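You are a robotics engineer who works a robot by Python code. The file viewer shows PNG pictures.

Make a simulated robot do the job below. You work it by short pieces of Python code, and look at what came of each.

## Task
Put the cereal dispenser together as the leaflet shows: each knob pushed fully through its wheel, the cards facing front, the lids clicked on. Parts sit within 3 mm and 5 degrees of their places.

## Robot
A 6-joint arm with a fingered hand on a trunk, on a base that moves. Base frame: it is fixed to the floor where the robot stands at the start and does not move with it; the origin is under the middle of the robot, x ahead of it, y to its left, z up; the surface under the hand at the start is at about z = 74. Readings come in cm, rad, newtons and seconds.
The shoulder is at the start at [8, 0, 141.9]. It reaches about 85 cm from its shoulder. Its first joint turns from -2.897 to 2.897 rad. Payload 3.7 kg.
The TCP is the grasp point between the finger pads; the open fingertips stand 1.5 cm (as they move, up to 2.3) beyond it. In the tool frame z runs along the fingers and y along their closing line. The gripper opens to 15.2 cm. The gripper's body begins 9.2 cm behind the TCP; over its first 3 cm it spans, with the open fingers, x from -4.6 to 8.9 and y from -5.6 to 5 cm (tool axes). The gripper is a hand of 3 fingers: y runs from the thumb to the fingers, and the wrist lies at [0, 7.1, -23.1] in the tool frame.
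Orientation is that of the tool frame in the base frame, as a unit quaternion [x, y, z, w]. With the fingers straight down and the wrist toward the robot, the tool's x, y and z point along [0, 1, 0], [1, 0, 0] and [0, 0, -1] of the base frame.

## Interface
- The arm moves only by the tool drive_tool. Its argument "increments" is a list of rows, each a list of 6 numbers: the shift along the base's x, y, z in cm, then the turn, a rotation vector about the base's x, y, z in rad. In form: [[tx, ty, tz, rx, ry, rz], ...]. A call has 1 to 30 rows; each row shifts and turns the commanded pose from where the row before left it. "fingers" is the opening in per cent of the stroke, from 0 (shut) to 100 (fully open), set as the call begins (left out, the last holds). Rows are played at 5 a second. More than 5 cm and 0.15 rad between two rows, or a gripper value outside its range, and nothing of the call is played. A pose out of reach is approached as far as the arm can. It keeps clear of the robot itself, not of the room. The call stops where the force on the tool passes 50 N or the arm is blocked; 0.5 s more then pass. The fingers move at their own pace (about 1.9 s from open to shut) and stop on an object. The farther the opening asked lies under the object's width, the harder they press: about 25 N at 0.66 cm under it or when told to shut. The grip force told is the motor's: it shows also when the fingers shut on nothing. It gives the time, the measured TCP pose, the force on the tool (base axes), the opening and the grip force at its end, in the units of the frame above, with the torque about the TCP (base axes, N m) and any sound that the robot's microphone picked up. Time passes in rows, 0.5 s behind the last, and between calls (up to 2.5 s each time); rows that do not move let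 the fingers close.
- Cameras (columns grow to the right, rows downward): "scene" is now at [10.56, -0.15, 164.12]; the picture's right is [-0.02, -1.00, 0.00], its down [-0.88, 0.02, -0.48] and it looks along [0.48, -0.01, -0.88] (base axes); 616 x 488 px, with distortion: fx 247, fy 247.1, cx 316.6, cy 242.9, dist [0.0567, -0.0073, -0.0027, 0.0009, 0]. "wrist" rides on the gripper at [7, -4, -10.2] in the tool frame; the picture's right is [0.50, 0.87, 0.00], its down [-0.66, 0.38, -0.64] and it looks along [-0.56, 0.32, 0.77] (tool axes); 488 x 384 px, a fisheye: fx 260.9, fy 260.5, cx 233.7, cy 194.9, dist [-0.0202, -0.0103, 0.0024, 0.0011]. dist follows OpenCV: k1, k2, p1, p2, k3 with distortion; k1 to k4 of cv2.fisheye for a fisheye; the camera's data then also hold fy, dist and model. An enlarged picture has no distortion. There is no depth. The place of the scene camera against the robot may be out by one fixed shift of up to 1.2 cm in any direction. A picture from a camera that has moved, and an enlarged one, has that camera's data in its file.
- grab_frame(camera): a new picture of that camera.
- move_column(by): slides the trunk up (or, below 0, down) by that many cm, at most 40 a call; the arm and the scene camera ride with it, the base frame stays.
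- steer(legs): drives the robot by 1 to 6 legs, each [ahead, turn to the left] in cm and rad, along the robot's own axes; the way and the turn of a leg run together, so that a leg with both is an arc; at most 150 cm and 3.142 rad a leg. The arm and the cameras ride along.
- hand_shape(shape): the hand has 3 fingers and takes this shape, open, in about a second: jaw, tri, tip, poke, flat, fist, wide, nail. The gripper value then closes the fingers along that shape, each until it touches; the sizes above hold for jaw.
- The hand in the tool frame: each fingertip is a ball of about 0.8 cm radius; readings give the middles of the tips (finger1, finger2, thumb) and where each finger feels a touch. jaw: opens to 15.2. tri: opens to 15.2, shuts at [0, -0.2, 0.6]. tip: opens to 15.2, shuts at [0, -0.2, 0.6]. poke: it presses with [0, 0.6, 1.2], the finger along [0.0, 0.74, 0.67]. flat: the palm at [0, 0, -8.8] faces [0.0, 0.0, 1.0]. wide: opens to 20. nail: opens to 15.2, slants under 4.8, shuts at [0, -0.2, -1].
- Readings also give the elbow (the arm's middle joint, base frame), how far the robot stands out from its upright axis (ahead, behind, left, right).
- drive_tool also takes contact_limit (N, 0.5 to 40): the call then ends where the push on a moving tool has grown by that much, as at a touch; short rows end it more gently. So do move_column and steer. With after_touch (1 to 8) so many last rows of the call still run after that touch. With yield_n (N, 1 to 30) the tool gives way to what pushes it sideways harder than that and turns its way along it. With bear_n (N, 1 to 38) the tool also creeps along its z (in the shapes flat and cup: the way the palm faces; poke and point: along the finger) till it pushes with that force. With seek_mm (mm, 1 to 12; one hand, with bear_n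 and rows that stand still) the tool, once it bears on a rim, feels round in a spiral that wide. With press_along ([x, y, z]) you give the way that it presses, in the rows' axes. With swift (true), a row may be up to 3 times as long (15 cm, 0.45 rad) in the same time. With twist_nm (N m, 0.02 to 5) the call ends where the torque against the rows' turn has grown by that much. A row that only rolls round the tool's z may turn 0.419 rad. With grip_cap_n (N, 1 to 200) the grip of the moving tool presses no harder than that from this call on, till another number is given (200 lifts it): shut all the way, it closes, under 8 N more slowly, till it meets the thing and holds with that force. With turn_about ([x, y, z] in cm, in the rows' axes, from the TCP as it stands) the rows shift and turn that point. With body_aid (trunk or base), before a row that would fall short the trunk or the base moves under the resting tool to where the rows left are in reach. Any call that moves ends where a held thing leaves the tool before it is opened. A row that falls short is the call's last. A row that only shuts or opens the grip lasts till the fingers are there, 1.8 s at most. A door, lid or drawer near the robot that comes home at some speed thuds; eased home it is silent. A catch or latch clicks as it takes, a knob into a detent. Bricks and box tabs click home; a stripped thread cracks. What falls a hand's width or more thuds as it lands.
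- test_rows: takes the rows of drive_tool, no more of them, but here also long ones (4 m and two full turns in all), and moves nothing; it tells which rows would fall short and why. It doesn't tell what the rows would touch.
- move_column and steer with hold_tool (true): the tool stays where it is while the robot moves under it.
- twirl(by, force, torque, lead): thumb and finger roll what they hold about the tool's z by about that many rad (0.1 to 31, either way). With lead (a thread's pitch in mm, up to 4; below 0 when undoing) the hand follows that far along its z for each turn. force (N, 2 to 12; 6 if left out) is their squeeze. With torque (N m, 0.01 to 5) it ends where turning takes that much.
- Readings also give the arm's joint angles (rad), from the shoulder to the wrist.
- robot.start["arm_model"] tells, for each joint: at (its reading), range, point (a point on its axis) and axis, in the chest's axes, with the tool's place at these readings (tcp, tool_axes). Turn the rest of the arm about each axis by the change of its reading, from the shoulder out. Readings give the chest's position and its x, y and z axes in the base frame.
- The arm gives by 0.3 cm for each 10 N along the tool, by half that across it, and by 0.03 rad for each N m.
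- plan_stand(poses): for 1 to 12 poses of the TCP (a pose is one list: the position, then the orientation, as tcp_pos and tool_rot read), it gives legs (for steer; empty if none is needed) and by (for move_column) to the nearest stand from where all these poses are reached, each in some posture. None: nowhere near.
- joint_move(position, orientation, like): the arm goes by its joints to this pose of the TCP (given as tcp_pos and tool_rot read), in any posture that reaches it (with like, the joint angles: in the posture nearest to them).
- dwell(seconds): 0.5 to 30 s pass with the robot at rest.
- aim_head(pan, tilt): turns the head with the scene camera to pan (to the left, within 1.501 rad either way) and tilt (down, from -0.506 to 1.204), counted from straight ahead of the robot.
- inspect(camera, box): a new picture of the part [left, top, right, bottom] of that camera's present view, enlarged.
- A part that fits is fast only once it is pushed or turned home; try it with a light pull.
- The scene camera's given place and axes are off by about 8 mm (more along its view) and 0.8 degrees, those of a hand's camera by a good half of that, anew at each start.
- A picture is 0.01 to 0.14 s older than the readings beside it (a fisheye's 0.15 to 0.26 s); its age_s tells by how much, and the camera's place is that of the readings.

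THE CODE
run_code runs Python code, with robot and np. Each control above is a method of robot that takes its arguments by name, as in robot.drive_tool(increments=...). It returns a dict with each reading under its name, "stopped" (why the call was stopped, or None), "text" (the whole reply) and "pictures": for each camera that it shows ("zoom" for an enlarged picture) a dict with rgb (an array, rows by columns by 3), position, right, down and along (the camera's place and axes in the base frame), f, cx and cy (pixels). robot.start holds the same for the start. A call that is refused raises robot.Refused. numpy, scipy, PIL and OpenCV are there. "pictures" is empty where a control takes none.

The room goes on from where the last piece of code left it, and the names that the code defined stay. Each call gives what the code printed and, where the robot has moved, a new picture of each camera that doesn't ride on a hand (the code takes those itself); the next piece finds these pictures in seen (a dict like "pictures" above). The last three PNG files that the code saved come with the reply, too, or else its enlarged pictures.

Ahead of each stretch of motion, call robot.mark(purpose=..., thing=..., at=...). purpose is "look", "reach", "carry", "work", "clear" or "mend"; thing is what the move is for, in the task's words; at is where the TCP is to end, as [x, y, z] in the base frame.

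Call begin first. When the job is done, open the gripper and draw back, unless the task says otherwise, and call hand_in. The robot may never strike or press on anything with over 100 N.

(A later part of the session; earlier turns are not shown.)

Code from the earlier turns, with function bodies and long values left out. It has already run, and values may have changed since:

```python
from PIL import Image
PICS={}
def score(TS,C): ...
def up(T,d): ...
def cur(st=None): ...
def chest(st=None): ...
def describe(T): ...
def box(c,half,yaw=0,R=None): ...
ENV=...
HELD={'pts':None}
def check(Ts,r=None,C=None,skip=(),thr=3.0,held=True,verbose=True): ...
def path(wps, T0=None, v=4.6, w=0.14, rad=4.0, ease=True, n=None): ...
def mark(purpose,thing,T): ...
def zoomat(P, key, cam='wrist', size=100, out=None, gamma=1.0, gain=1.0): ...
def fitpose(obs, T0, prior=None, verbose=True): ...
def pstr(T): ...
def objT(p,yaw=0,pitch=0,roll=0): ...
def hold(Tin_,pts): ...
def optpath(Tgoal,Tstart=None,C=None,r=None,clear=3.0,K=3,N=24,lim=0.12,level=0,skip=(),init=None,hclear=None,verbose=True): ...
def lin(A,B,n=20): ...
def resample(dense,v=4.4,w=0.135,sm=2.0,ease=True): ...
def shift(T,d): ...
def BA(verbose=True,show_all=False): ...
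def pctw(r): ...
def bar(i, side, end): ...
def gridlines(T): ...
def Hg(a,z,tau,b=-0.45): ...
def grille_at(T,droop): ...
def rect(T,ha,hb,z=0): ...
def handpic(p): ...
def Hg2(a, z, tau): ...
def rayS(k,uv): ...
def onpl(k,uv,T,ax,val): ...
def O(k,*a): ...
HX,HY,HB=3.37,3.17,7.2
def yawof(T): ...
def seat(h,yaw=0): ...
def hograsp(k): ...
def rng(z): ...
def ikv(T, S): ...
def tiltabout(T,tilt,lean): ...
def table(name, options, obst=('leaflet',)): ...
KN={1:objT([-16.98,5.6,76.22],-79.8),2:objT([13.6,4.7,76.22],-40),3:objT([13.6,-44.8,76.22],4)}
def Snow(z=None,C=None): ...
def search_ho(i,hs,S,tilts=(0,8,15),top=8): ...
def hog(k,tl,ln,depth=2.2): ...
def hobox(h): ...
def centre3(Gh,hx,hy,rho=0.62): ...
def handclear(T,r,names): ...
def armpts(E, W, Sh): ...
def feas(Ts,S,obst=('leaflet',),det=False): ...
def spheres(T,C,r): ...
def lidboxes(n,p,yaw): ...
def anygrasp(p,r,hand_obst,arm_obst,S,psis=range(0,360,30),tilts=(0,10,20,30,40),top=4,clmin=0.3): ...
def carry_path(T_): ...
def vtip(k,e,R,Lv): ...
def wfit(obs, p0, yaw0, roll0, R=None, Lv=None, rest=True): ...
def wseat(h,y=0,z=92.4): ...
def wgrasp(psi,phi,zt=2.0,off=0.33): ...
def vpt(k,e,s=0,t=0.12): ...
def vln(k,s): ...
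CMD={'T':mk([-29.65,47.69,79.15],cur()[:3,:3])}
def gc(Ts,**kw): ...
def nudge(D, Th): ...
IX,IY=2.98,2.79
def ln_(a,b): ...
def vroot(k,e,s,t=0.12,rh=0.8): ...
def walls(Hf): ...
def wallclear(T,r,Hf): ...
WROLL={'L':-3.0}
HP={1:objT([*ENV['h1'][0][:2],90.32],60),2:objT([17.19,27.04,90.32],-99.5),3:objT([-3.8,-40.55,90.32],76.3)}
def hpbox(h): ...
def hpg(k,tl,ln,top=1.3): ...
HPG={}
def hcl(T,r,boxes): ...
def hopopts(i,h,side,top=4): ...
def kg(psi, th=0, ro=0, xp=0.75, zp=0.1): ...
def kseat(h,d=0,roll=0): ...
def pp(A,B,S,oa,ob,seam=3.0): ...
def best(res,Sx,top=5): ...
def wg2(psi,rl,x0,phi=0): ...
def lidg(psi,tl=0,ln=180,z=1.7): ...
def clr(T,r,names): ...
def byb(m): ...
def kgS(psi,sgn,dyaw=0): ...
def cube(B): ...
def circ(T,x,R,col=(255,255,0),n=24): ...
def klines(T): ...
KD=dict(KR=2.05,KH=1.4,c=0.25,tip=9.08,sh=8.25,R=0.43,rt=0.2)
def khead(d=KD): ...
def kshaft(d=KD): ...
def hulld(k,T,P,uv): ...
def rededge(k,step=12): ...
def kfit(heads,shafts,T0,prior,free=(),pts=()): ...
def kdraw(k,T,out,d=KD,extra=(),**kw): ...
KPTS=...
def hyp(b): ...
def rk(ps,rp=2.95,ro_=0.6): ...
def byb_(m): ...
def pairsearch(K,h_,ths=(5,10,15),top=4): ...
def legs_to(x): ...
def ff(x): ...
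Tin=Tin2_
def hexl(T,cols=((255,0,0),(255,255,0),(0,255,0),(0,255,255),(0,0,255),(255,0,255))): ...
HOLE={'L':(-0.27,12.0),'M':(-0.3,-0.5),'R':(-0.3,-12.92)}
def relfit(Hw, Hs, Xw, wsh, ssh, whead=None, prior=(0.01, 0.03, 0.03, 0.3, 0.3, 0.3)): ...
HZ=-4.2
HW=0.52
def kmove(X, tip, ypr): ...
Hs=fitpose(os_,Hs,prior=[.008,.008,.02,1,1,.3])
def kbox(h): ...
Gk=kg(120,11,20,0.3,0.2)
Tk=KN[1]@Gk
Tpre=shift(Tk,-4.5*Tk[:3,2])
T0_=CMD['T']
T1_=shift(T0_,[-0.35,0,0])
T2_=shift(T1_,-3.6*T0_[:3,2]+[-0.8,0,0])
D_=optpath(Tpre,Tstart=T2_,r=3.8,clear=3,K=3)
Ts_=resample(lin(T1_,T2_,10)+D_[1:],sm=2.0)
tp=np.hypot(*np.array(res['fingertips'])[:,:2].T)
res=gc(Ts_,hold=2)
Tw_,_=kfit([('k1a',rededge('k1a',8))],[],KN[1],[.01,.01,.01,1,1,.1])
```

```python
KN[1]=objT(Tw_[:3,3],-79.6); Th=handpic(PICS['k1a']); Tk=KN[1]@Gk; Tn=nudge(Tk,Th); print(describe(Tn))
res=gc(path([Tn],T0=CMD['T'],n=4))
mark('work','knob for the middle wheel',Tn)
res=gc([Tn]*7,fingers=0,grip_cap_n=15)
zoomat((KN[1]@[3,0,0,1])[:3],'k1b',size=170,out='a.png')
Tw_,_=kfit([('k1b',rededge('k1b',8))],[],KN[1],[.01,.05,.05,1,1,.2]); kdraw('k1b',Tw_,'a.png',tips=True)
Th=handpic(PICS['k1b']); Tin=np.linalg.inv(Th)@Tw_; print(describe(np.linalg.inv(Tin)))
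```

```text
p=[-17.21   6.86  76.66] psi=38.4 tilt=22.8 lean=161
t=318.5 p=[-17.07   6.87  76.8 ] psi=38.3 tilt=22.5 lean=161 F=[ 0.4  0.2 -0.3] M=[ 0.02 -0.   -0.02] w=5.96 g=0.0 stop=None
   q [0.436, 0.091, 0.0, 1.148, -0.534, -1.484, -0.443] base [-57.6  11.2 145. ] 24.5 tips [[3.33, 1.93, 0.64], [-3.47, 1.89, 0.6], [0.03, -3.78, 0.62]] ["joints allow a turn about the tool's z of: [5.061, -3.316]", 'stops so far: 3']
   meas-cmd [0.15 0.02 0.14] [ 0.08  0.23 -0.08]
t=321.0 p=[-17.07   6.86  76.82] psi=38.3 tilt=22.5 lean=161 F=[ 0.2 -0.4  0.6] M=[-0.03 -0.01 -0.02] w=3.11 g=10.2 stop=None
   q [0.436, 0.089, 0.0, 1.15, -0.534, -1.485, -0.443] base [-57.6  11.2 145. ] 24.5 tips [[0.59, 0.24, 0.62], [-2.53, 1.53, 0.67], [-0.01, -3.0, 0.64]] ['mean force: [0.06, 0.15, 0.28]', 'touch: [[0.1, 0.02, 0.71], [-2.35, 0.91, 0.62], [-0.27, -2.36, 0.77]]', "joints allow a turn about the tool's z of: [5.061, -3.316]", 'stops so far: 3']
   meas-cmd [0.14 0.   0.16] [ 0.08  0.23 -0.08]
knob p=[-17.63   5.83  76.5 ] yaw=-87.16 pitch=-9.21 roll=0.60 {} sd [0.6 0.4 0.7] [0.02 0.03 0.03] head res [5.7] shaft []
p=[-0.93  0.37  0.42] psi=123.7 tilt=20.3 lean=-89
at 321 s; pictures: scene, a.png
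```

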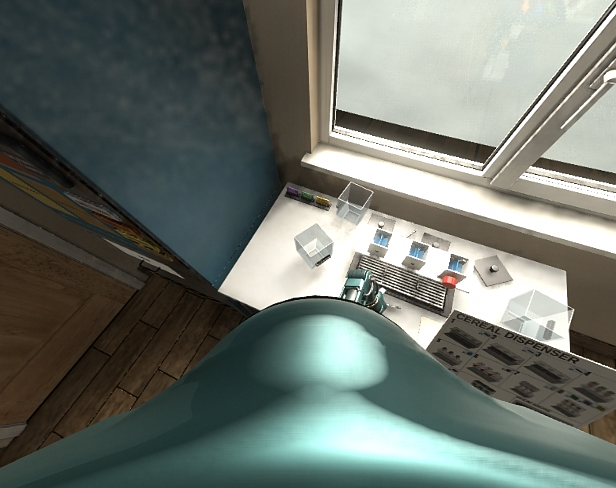

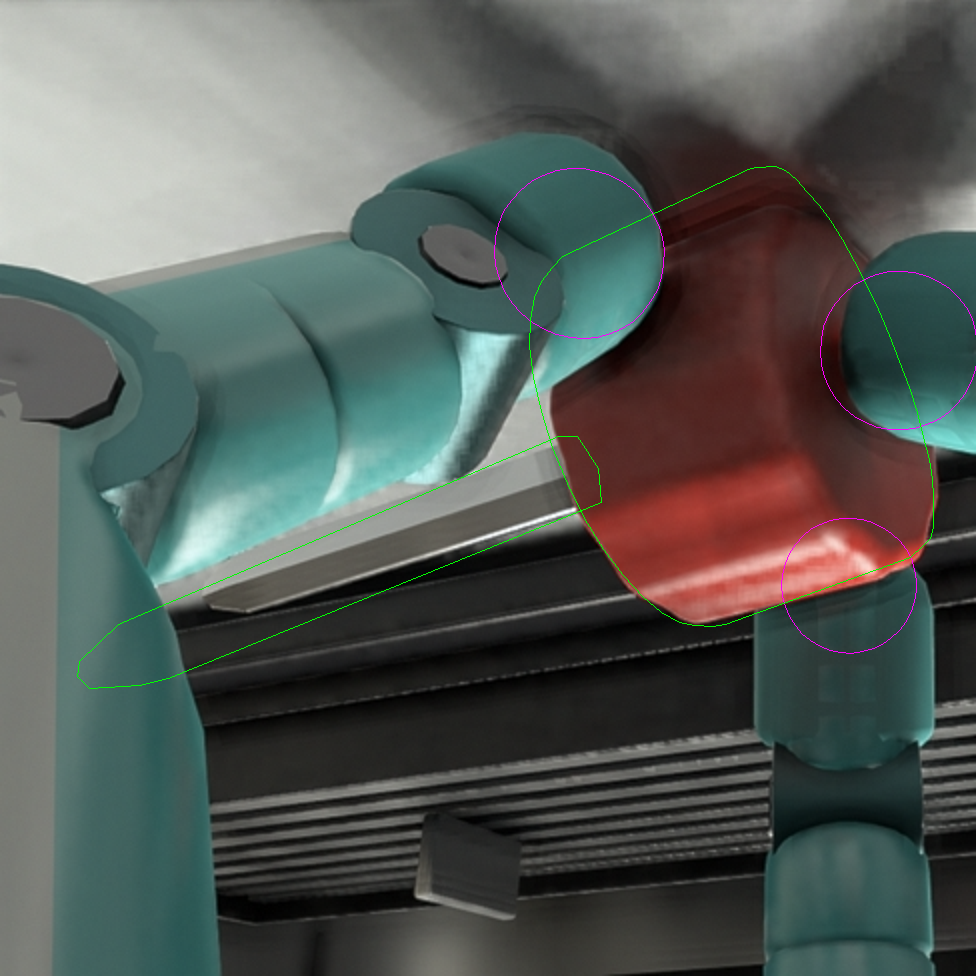

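```python
hp_=[(665,249),(720,222),(775,204),(815,215),(852,256),(937,480),(932,540),(905,567),(800,596),(700,622),(660,610),(620,572),(585,515),(556,440),(552,395)]
sp_=[(552,440),(577,512),(420,560),(250,611),(210,606),(206,592)]
Tw_,_=kfit([('k1b',np.array(hp_,float))],[('k1b',sp_)],KN[1],[.01,.05,.05,.5,.5,.1]); kdraw('k1b',Tw_,'a.png',tips=True)
Tin=np.linalg.inv(Th)@Tw_; Gh=np.linalg.inv(Tin); print(describe(Gh)); hold(Tin,KPTS); ENV.pop('k1',None); ENV.pop('k1s',None)
Tpre_k=shift(kseat('M',8.0,-57.4)@Gh,[0,0,-0.08])
T1_=up(CMD['T'],3)
D_=optpath(Tpre_k,Tstart=T1_,r=2.9,clear=2.5,K=3); Ts_=resample(lin(CMD['T'],T1_,10)+D_[1:],sm=2.0); check(Ts_,r=2.95,thr=3)
for T_ in Ts_: print(describe(T_),pstr(T_@Tin))
zoomat([-3,-0.5,91],'HMs',cam='scene',size=50,out='b.png',gamma=1.0)
```

```text
knob p=[-16.71   5.55  76.11] yaw=-81.21 pitch=-0.20 roll=0.01 {} sd [0.6 0.2 0.2] [0.04 0.05 0.04] head res [1.9] shaft [array([ 8.1,  0.4, -0.7, -0.5,  1. , -0.8])]
p=[-1.36 -0.41  0.66] psi=119.4 tilt=22.6 lean=-118
n=15 min margin 0.40 at 2 q=[ 0.409  0.051  0.     1.349 -0.685 -1.612 -0.7  ] maxjump 0.10 end q=[ 0.303 -0.034  0.     1.507 -1.37  -1.19  -1.752] clear: {'table': (2.9, 'fing2', 0), 'table*': (2.4, 'held', 0), 'top*': (2.49, 'held', 11), 'HM*': (1.01, 'held', 14)}
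p=[-17.21   6.8   78.92] psi=39.0 tilt=22.6 lean=160 p=[-16.59   5.52  78.27] yaw=-80.59 pitch=-0.56 roll=-0.22
p=[-17.21   6.27  80.38] psi=44.5 tilt=21.6 lean=157 p=[-16.51   5.01  79.77] yaw=-75.67 pitch=-2.89 roll=-2.99
p=[-17.17   5.62  81.2 ] psi=51.2 tilt=20.6 lean=151 p=[-16.36   4.4   80.62] yaw=-69.46 pitch=-5.42 roll=-6.74
p=[-17.1    4.98  82.03] psi=57.9 tilt=20.1 lean=145 p=[-16.19   3.82  81.49] yaw=-63.10 pitch=-7.55 roll=-10.82
p=[-17.01   4.37  82.88] psi=64.6 tilt=20.1 lean=138 p=[-16.02   3.27  82.36] yaw=-56.62 pitch=-9.21 roll=-15.21
p=[-16.93   3.78  83.75] psi=71.2 tilt=20.6 lean=131 p=[-15.86   2.75  83.24] yaw=-50.04 pitch=-10.36 roll=-19.84
p=[-16.88   3.21  84.63] psi=77.8 tilt=21.7 lean=125 p=[-15.74   2.26  84.13] yaw=-43.41 pitch=-10.97 roll=-24.67
p=[-16.88   2.65  85.53] psi=84.4 tilt=23.3 lean=119 p=[-15.67   1.79  85.02] yaw=-36.80 pitch=-11.03 roll=-29.62
p=[-16.91   2.11  86.44] psi=91.0 tilt=25.2 lean=115 p=[-15.65   1.33  85.93] yaw=-30.26 pitch=-10.52 roll=-34.60
p=[-16.88   1.59  87.37] psi=97.6 tilt=27.5 lean=111 p=[-15.58   0.9   86.83] yaw=-23.85 pitch=-9.45 roll=-39.55
p=[-16.74   1.09  88.29] psi=104.2 tilt=30.1 lean=109 p=[-15.41   0.49  87.73] yaw=-17.61 pitch=-7.83 roll=-44.37
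p=[-16.4    0.62  89.19] psi=110.9 tilt=32.8 lean=107 p=[-15.04   0.11  88.59] yaw=-11.58 pitch=-5.69 roll=-48.99
p=[-15.79   0.21  90.04] psi=117.6 tilt=35.6 lean=107 p=[-14.43  -0.22  89.39] yaw=-5.78 pitch=-3.07 roll=-53.35
p=[-15.18  -0.05  90.6 ] psi=122.4 tilt=37.6 lean=106 p=[-13.82  -0.42  89.91] yaw=-1.85 pitch=-0.97 roll=-56.22
p=[-14.87  -0.16  90.82] psi=124.5 tilt=38.4 lean=106 p=[-13.51  -0.5   90.12] yaw=-0.20 pitch=0.00 roll=-57.40
at 321 s; pictures: a.png, b.png
```

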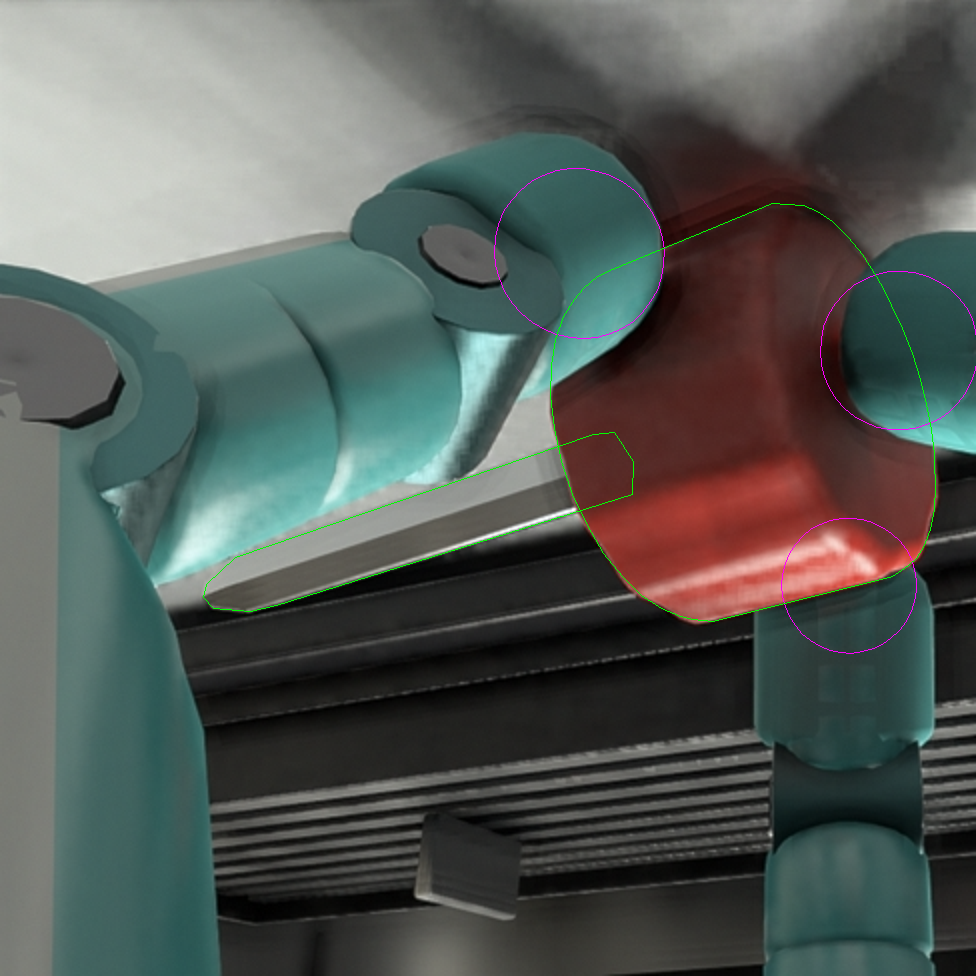

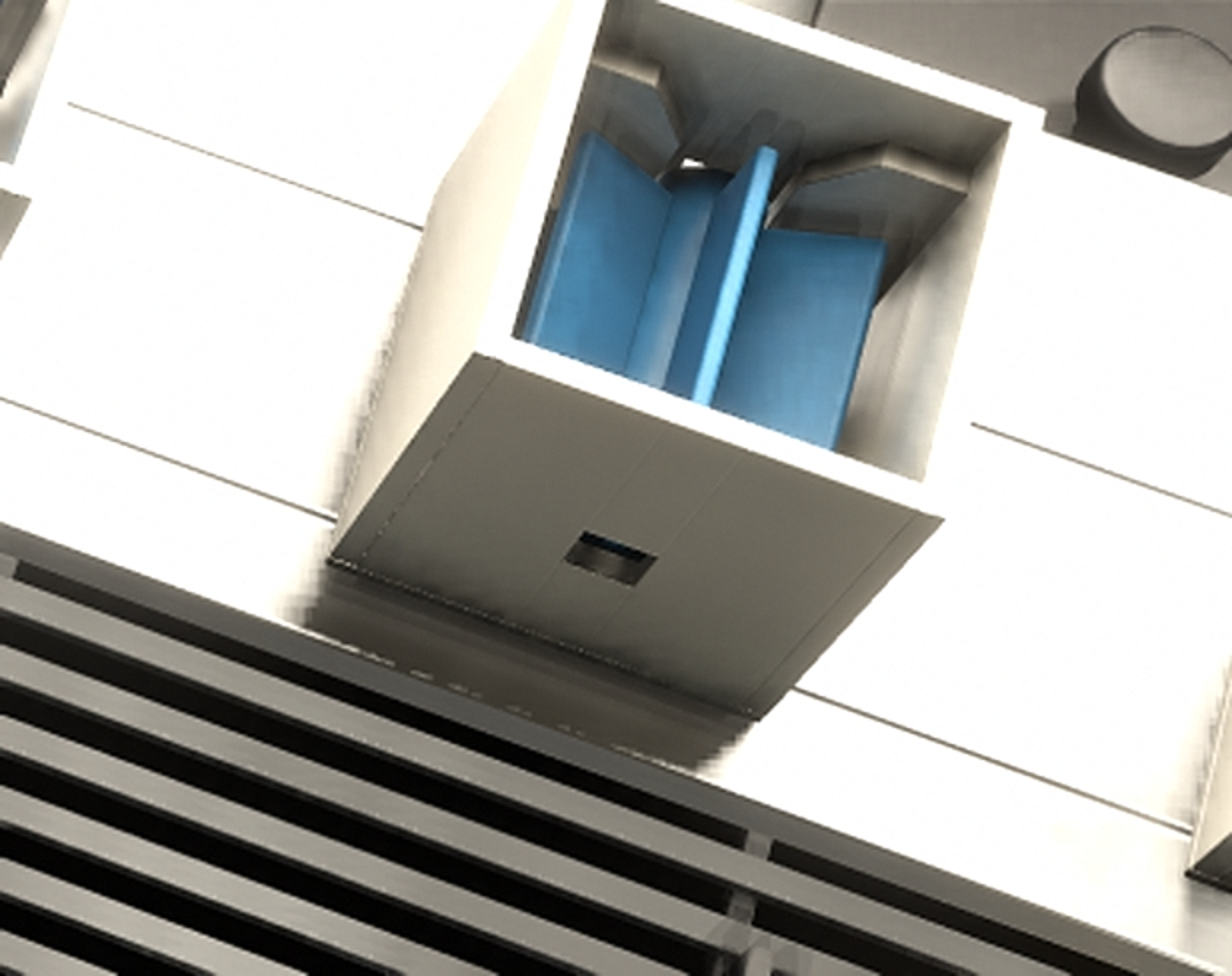

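```python
os_=O('HMs',((474,353),[-HX,HY,0]),((945,518),[-HX,-HY,0]),((329,560),[-HX,HY,-HB]),((759,720),[-HX,-HY,-HB]),((582,529),[-HX,HW,HZ+HW]),((658,556),[-HX,-HW,HZ+HW]),((563,559),[-HX,HW,HZ-HW]),((637,587),[-HX,-HW,HZ-HW]),((1008,123),[IX,-IY,0]))
HsM=fitpose(os_,seat('M'),prior=[.008,.008,.02,1,1,.1])
Tpre_k=shift(kseat('M',8.2,-57.4)@Gh,[0,0,-0.02])
D_=optpath(Tpre_k,Tstart=T1_,r=2.9,clear=2.5,K=3); Ts_=resample(lin(CMD['T'],T1_,10)+D_[1:],sm=2.0)
mark('carry','knob for the middle wheel',kseat('M',0,-57.4)@Gh)
res=gc(Ts_,hold=2)
zoomat([-6.5,-0.5,90.3],'k1c',size=130,out='a.png',gamma=0.8)
zoomat([-6,-0.5,90.3],'k1d',cam='scene',size=50,out='b.png',gamma=0.9)
zoomat((cur()@Tin@[3,0,0,1])[:3],'k1e',size=170,out='c.png'); kdraw('k1e',handpic(PICS['k1e'])@Tin,'c.png')
```

```text
fit p=[-0.3  -0.61 94.24] yaw=-0.13 pitch=-0.53 roll=-0.33 res [2.1, 0.7, 2.9, 1.6, 2.1, 0.8, 2.6, 3.7, 3.6] sd deg [0.19 0.21 0.2 ] cm [0.05 0.02 0.09]
t=324.9 p=[-14.93  -0.12  90.69] psi=124.6 tilt=38.5 lean=106 F=[ 0.1  0.7 -0.7] M=[ 0.01  0.01 -0.04] w=3.23 g=15.1 stop=None
   q [0.305, -0.035, 0.0, 1.506, -1.37, -1.19, -1.756] base [-57.6  11.2 145. ] 24.5 tips [[0.5, 0.35, 0.48], [-2.57, 1.46, 0.63], [0.03, -2.77, 0.48]] ['mean force: [-0.27, 0.01, -0.11]', 'touch: [[0.08, 0.01, 0.58], [-2.19, 0.96, 0.75], [-0.15, -2.29, 0.65]]', "joints allow a turn about the tool's z of: [1.571, -0.873]", 'stops so far: 3']
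   meas-cmd [ 0.14  0.04 -0.19] [-0.21  0.29 -0.02]
at 325 s; pictures: scene, a.png, b.png, c.png
```

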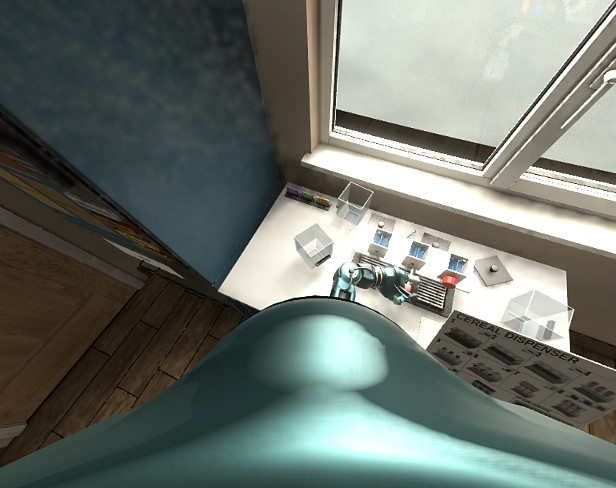

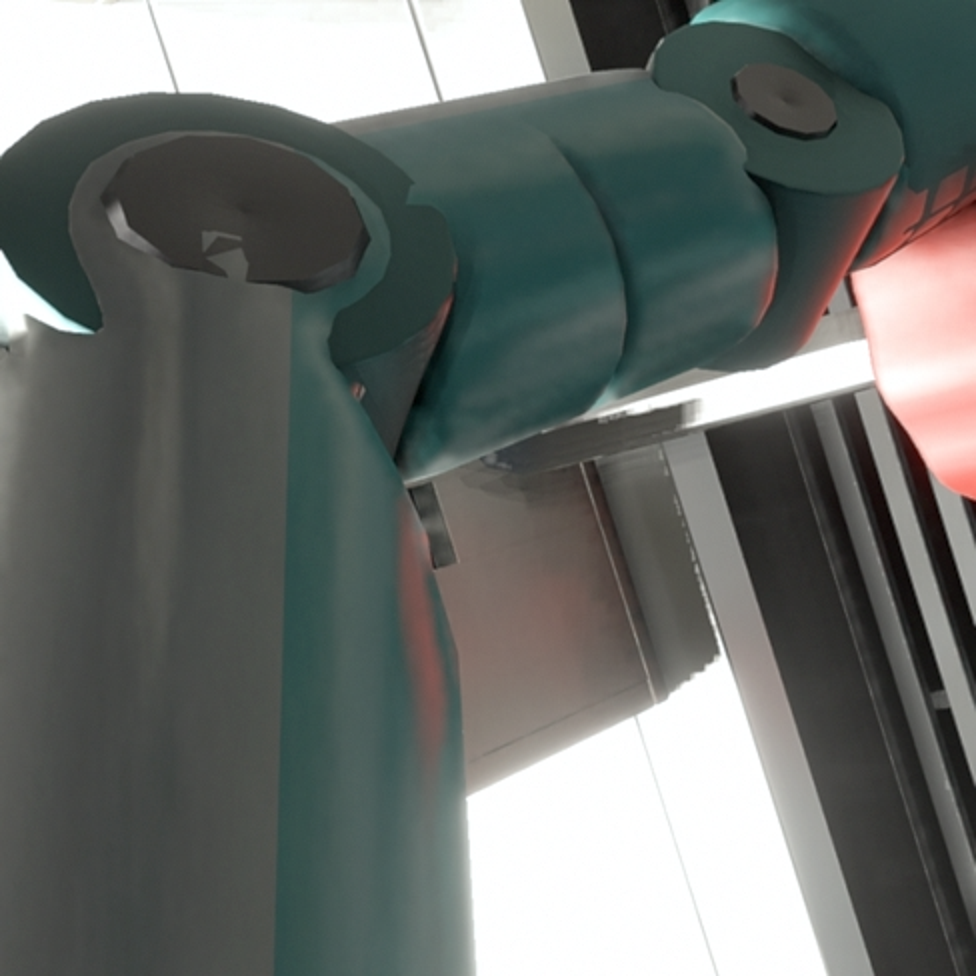

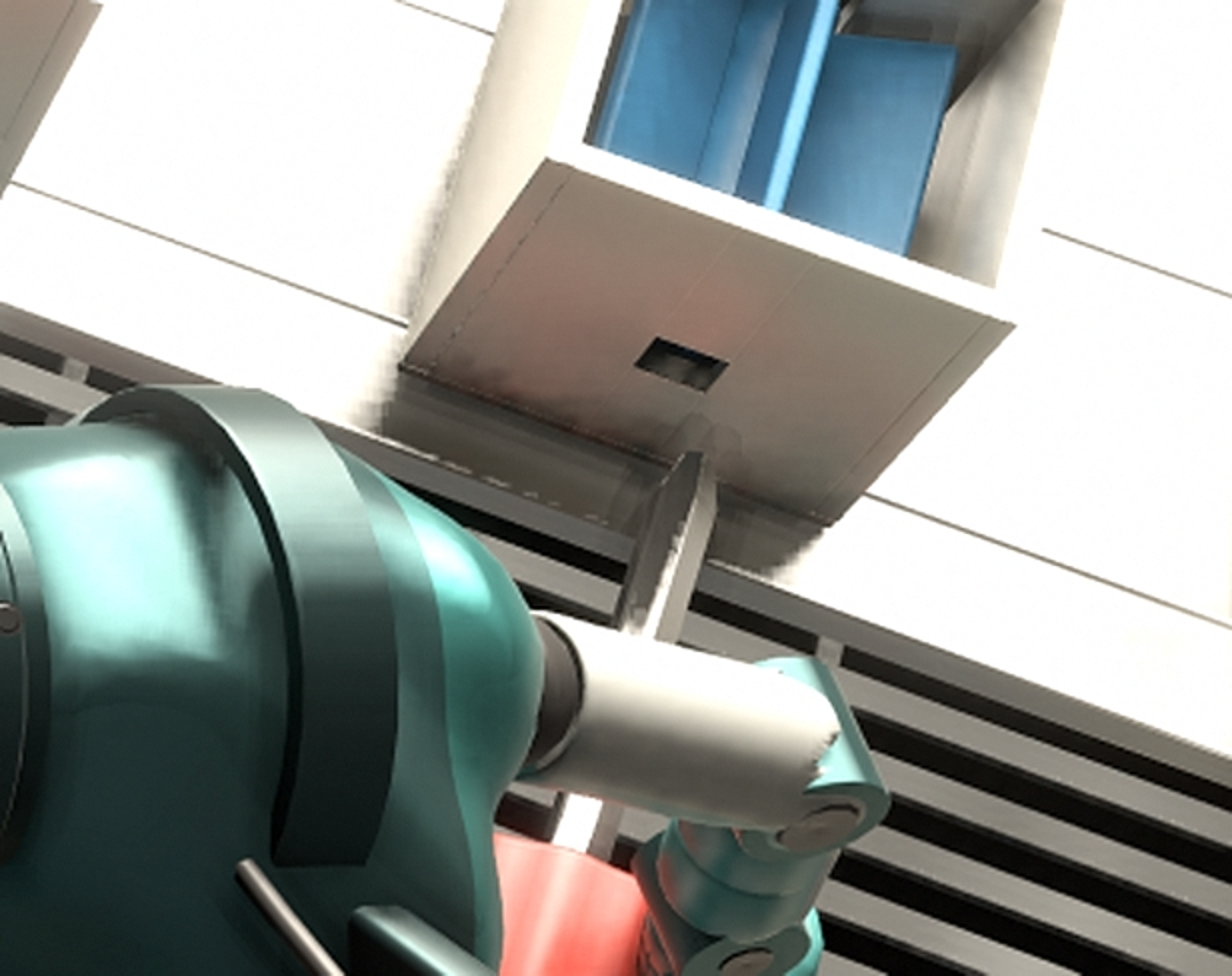

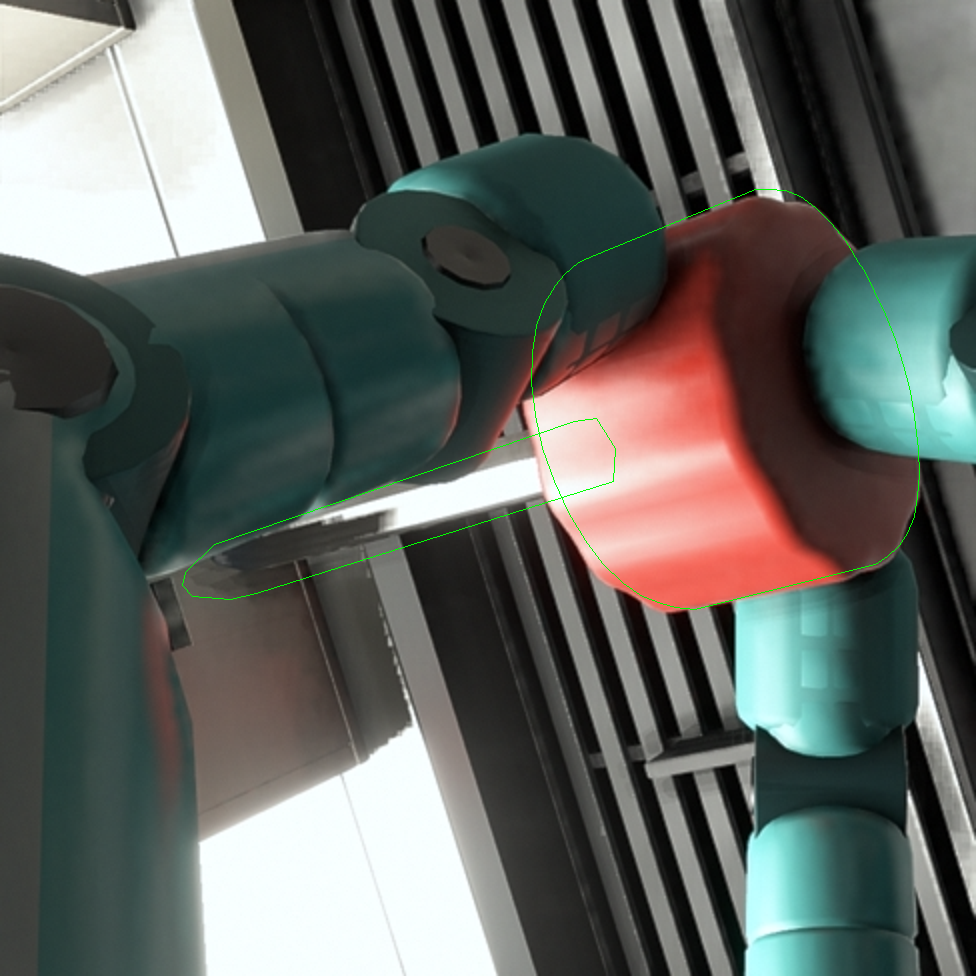

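```python
zoomat([-5.3,-0.9,89.9],'k1f',size=64,out='a.png',gamma=0.7,gain=1.3)
I_=np.array(PICS['k1f']['rgb']).astype(float); lo_,hi_=np.percentile(I_,3),np.percentile(I_,80)
Image.fromarray(np.clip((I_-lo_)/(hi_-lo_)*255,0,255).astype(np.uint8)).resize((976,976),Image.BICUBIC).save('a.png')
zoomat([-9,-0.5,90.3],'k1g',cam='scene',size=60,out='b.png',gamma=0.8)
```

```text
at 325 s; pictures: a.png, b.png
```

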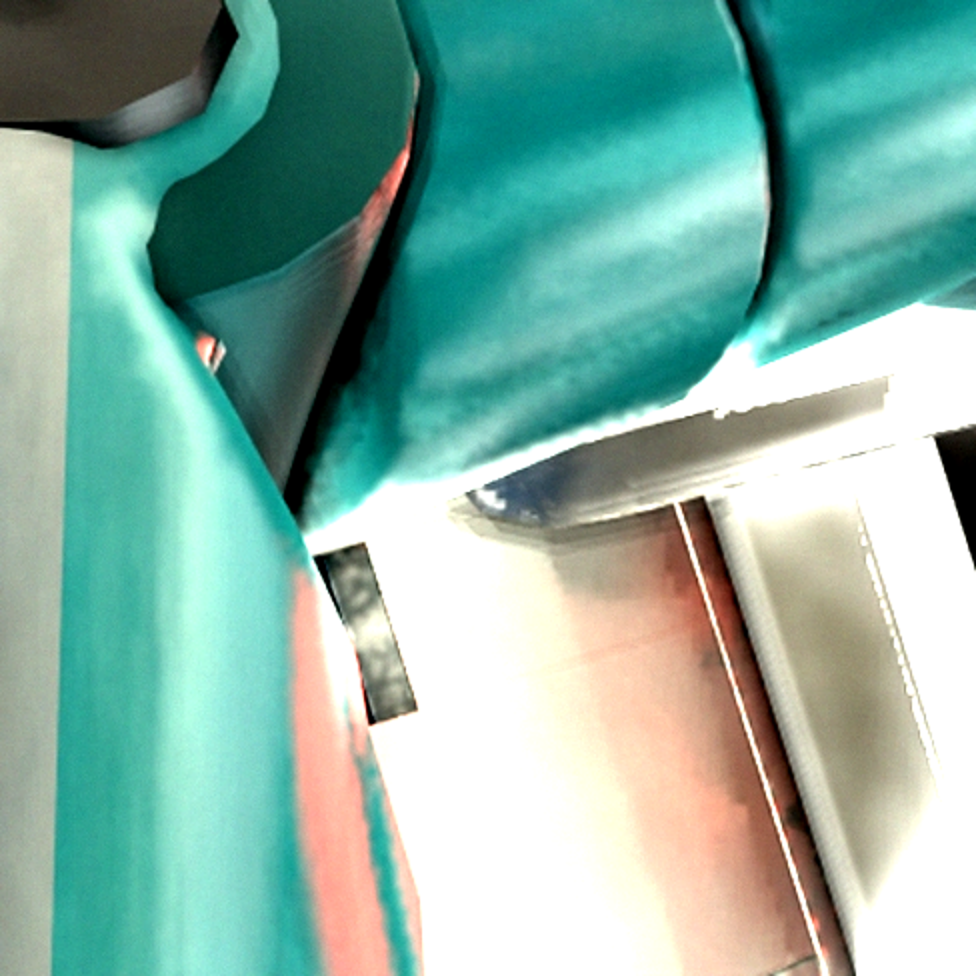

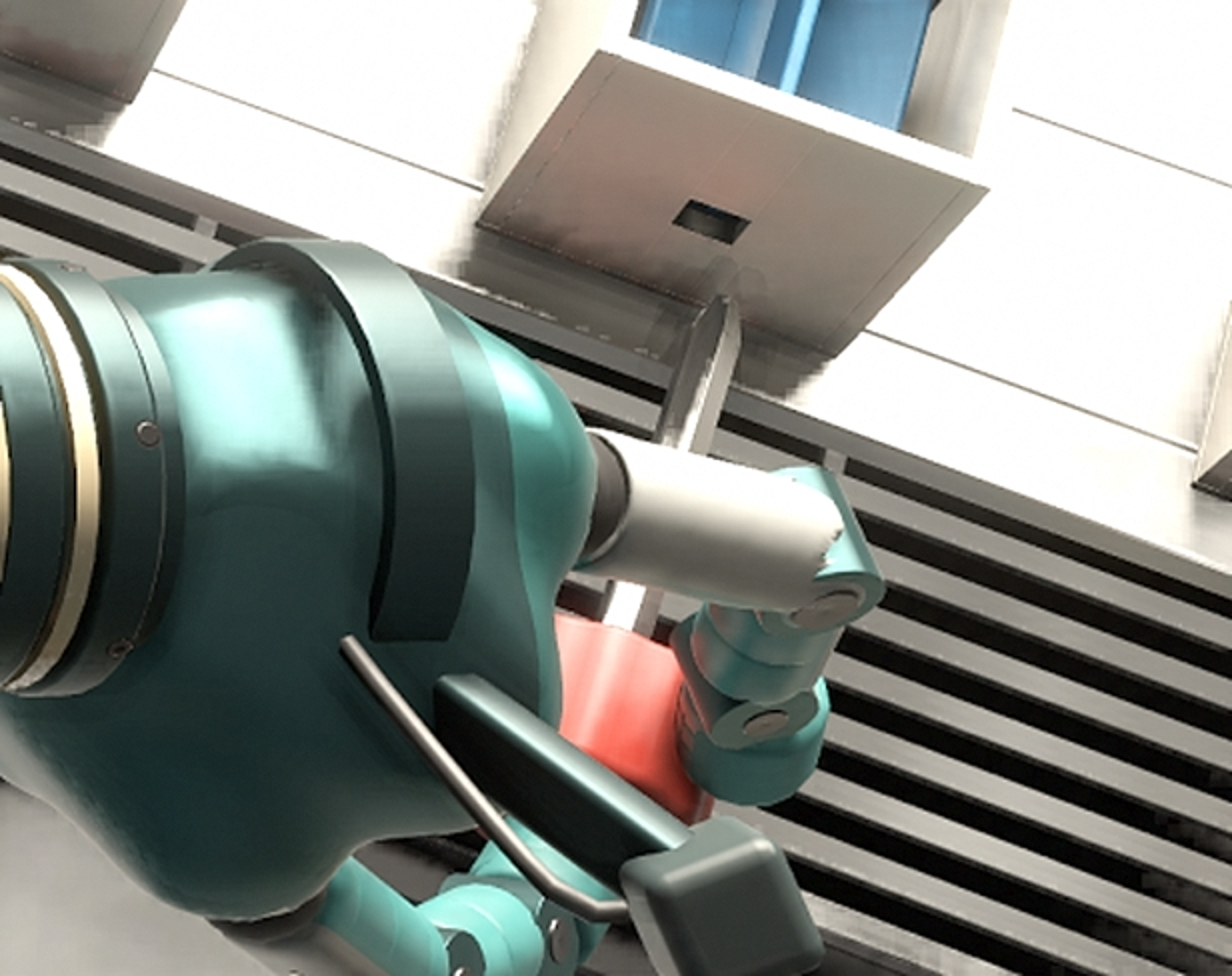

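```python
os_=O('k1d',((547,159),[-HX,HY,0]),((1016,326),[-HX,-HY,0]),((399,366),[-HX,HY,-HB]),((829,526),[-HX,-HY,-HB]),((655,337),[-HX,HW,HZ+HW]),((729,364),[-HX,-HW,HZ+HW]),((635,365),[-HX,HW,HZ-HW]),((708,393),[-HX,-HW,HZ-HW]))
Hs=fitpose(os_,HsM,prior=[.005,.005,.005,1,1,.1])
ow=O('k1f',((365,543),[-HX,-HW,HZ-HW]),((416,710),[-HX,HW,HZ-HW]),((678,503),ln_([-HX,-HY,-HB],[-HX,HY,-HB])))+O('k1c',((655,704),[-HX,HY,-HB]),((468,797),ln_([-HX,HY,0],[-HX,HY,-HB])))
Hw=fitpose(ow,seat('M'),prior=[.003,.003,.003,.05,.1,.05])
Th=handpic(PICS['k1e'])
hp_=np.array([(670,238),(720,211),(758,196),(800,205),(850,245),(918,470),(915,520),(895,555),(840,580),(760,596),(668,611),(600,580),(560,520),(535,450),(523,402)],float)
wsh=[('k1f',[(467,493),(480,513),(555,528),(700,496),(935,437)]),('k1e',[(545,498),(400,532)])]
Tw_,_=kfit([('k1e',hp_)],wsh,Th@Tin,[.005,.1,.1,.3,.3,.3]); Tin2_=np.linalg.inv(Th)@Tw_; print(pstr(np.linalg.inv(Tin)@Tin2_))
Xw=np.linalg.inv(Hw)@Tw_
X=relfit(Hw,Hs,Xw,wsh,[('k1d',[(616,625),(655,500),(685,455),(700,453),(714,462),(717,512),(680,640),(615,850)])],whead=('k1e',hp_))
kdraw('k1d',Hs@X,'b.png'); kdraw('k1e',Hw@X,'a.png')
```

```text
fit p=[-0.31 -0.62 94.24] yaw=-0.30 pitch=-0.69 roll=-0.20 res [1.4, 0.4, 1.9, 2.5, 0.7, 0.7, 2.9, 3.0] sd deg [0.16 0.19 0.21] cm [0.06 0.03 0.09]
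fit p=[-0.16 -0.44 94.39] yaw=-0.24 pitch=-0.55 roll=0.16 res [5.7, 4.7, 9.8, 6.8, 4.7] sd deg [0.16 0.15 0.17] cm [0.04 0.02 0.03]
knob p=[-13.54  -0.63  90.2 ] yaw=-2.65 pitch=3.96 roll=-57.61 {} sd [0.3 0.2 0.2] [0.04 0.05 0.04] head res [1.9] shaft [array([-2.3,  0.8,  1.2, -1.1,  0.4]), array([ 0.7, -2.5])]
p=[0.05 0.02 0.06] yaw=1.84 pitch=4.11 roll=0.07
wrist only p=[-13.42  -0.26  -4.06] yaw=-2.43 pitch=4.50 roll=-57.79 tip [-4.5  -0.64 -4.76]
both p=[-13.36  -0.28  -4.03] yaw=-2.49 pitch=4.70 roll=-57.57 tip [-4.44 -0.67 -4.77]
res [array([-6.9,  1.1,  2.5,  3.9,  5.3]), array([ 2.6, -0.5])] [array([-3.2, -1.1,  1.1,  2.1,  2.8,  2.5,  3.4,  2.4])]
at 325 s; pictures: b.png, a.png
```

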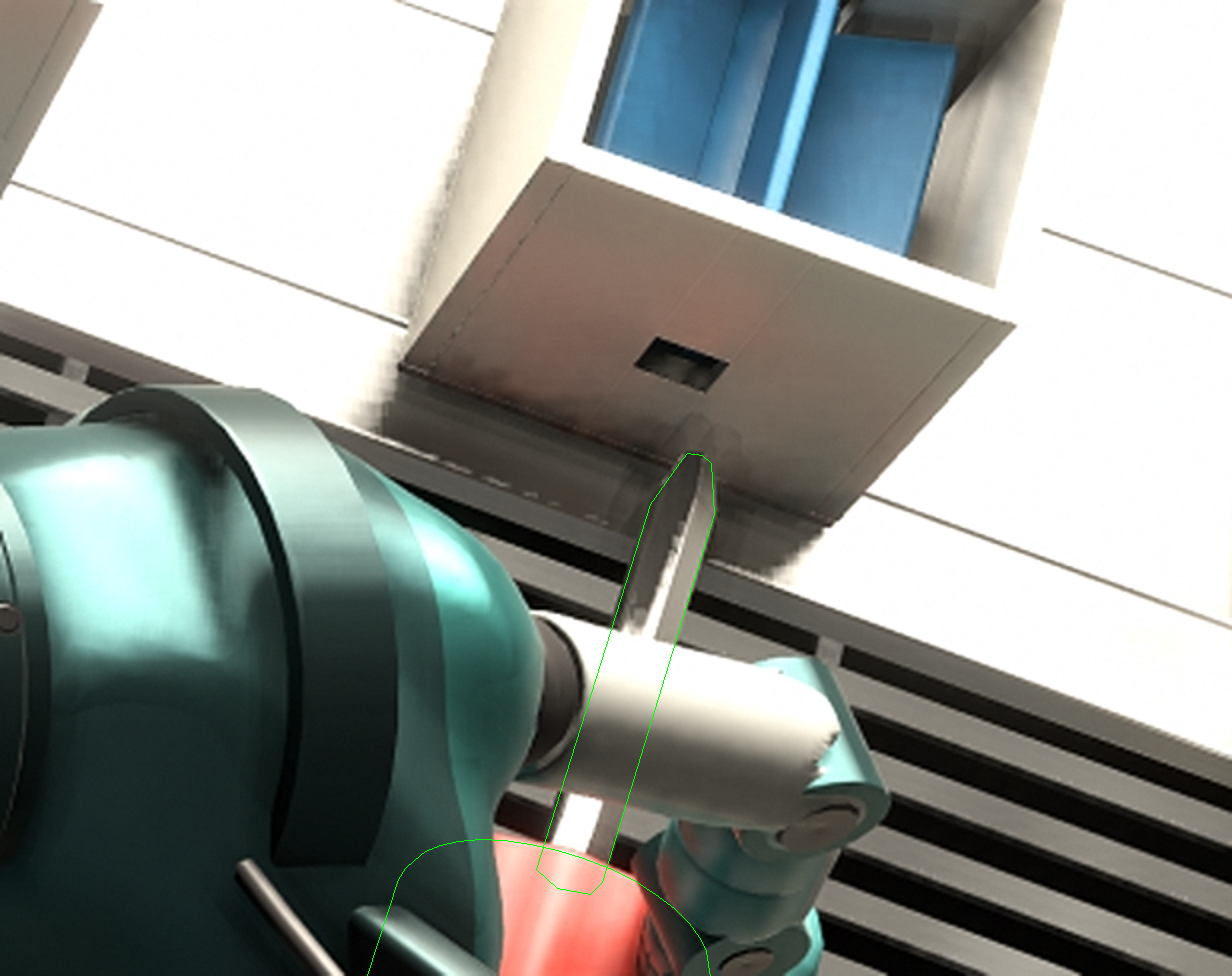

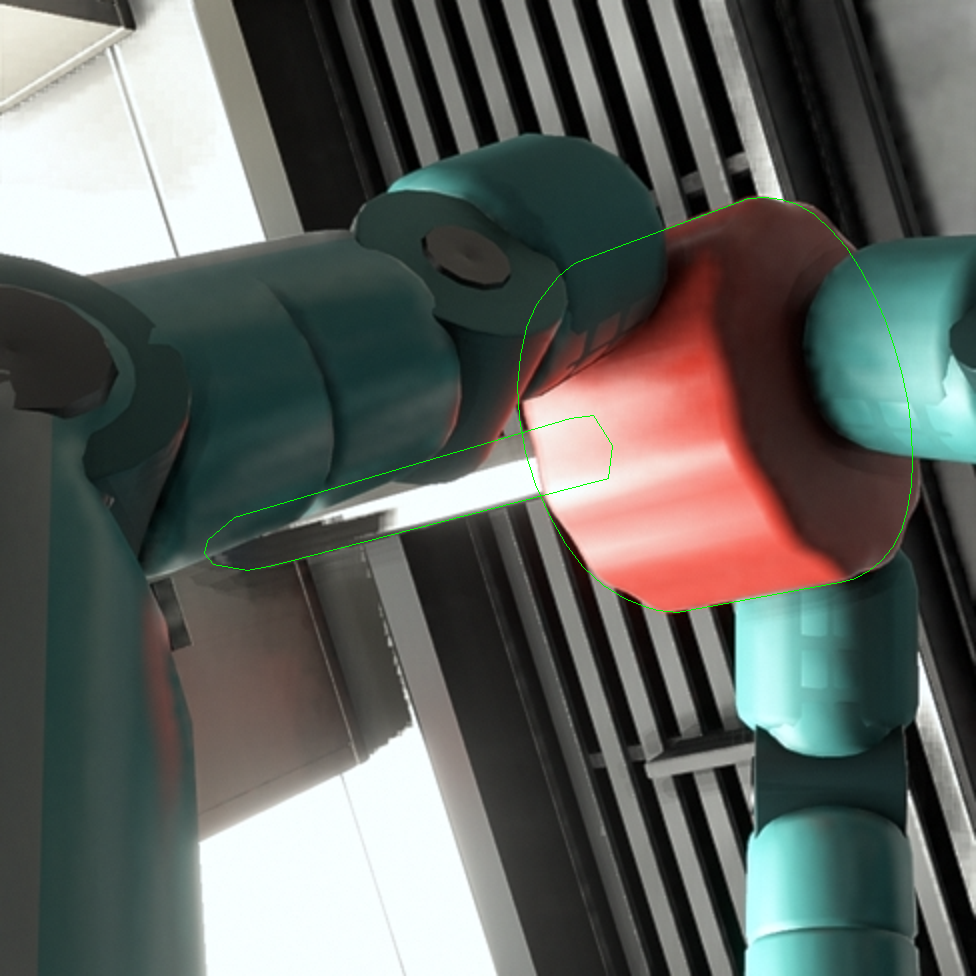

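```python
Tin=Tin2_; hold(Tin,KPTS)
Xe=objT([0,0,0],-2.5,4.25,-57.6); Xe[:3,3]=np.array([-4.46,-0.66,-4.77])-Xe[:3,0]*KD['tip']
Tn=kmove(Xe,[-3.6,0,-4.2],(0,0,-57.4)); print(describe(Tn),score(Tn,chest())[0])
res=gc(lin(CMD['T'],Tn,2)[1:],hold=2,contact_limit=3)
zoomat([-4.6,-0.5,90.1],'k1h',size=80,out='a.png',gamma=0.9)
zoomat([-6,-0.5,90.3],'k1i',cam='scene',size=45,out='b.png',gamma=0.8)
kdraw('k1h',handpic(PICS['k1h'])@Tin,'c.png')
```

```text
p=[-14.3    0.05  90.68] psi=125.6 tilt=39.8 lean=114 0.5106317266519952
t=326.2 p=[-14.28  -0.06  90.68] psi=125.3 tilt=39.8 lean=113 F=[ 0.2 -0.7 -0.9] M=[ 0.01 -0.03 -0.02] w=3.25 g=15.1 stop=None
   q [0.305, -0.061, 0.0, 1.51, -1.419, -1.136, -1.66] base [-57.6  11.2 145. ] 24.5 tips [[0.5, 0.35, 0.48], [-2.57, 1.46, 0.63], [0.03, -2.77, 0.48]] ['mean force: [-0.4, 0.02, -0.1]', 'touch: [[0.01, -0.04, 0.62], [-2.11, 0.98, 0.75], [-0.2, -2.29, 0.72]]', "joints allow a turn about the tool's z of: [1.745, -0.873]", 'stops so far: 3']
   meas-cmd [ 0.02 -0.11 -0.  ] [-0.19  0.29 -0.4 ]
at 326 s; pictures: scene, a.png, b.png, c.png
```

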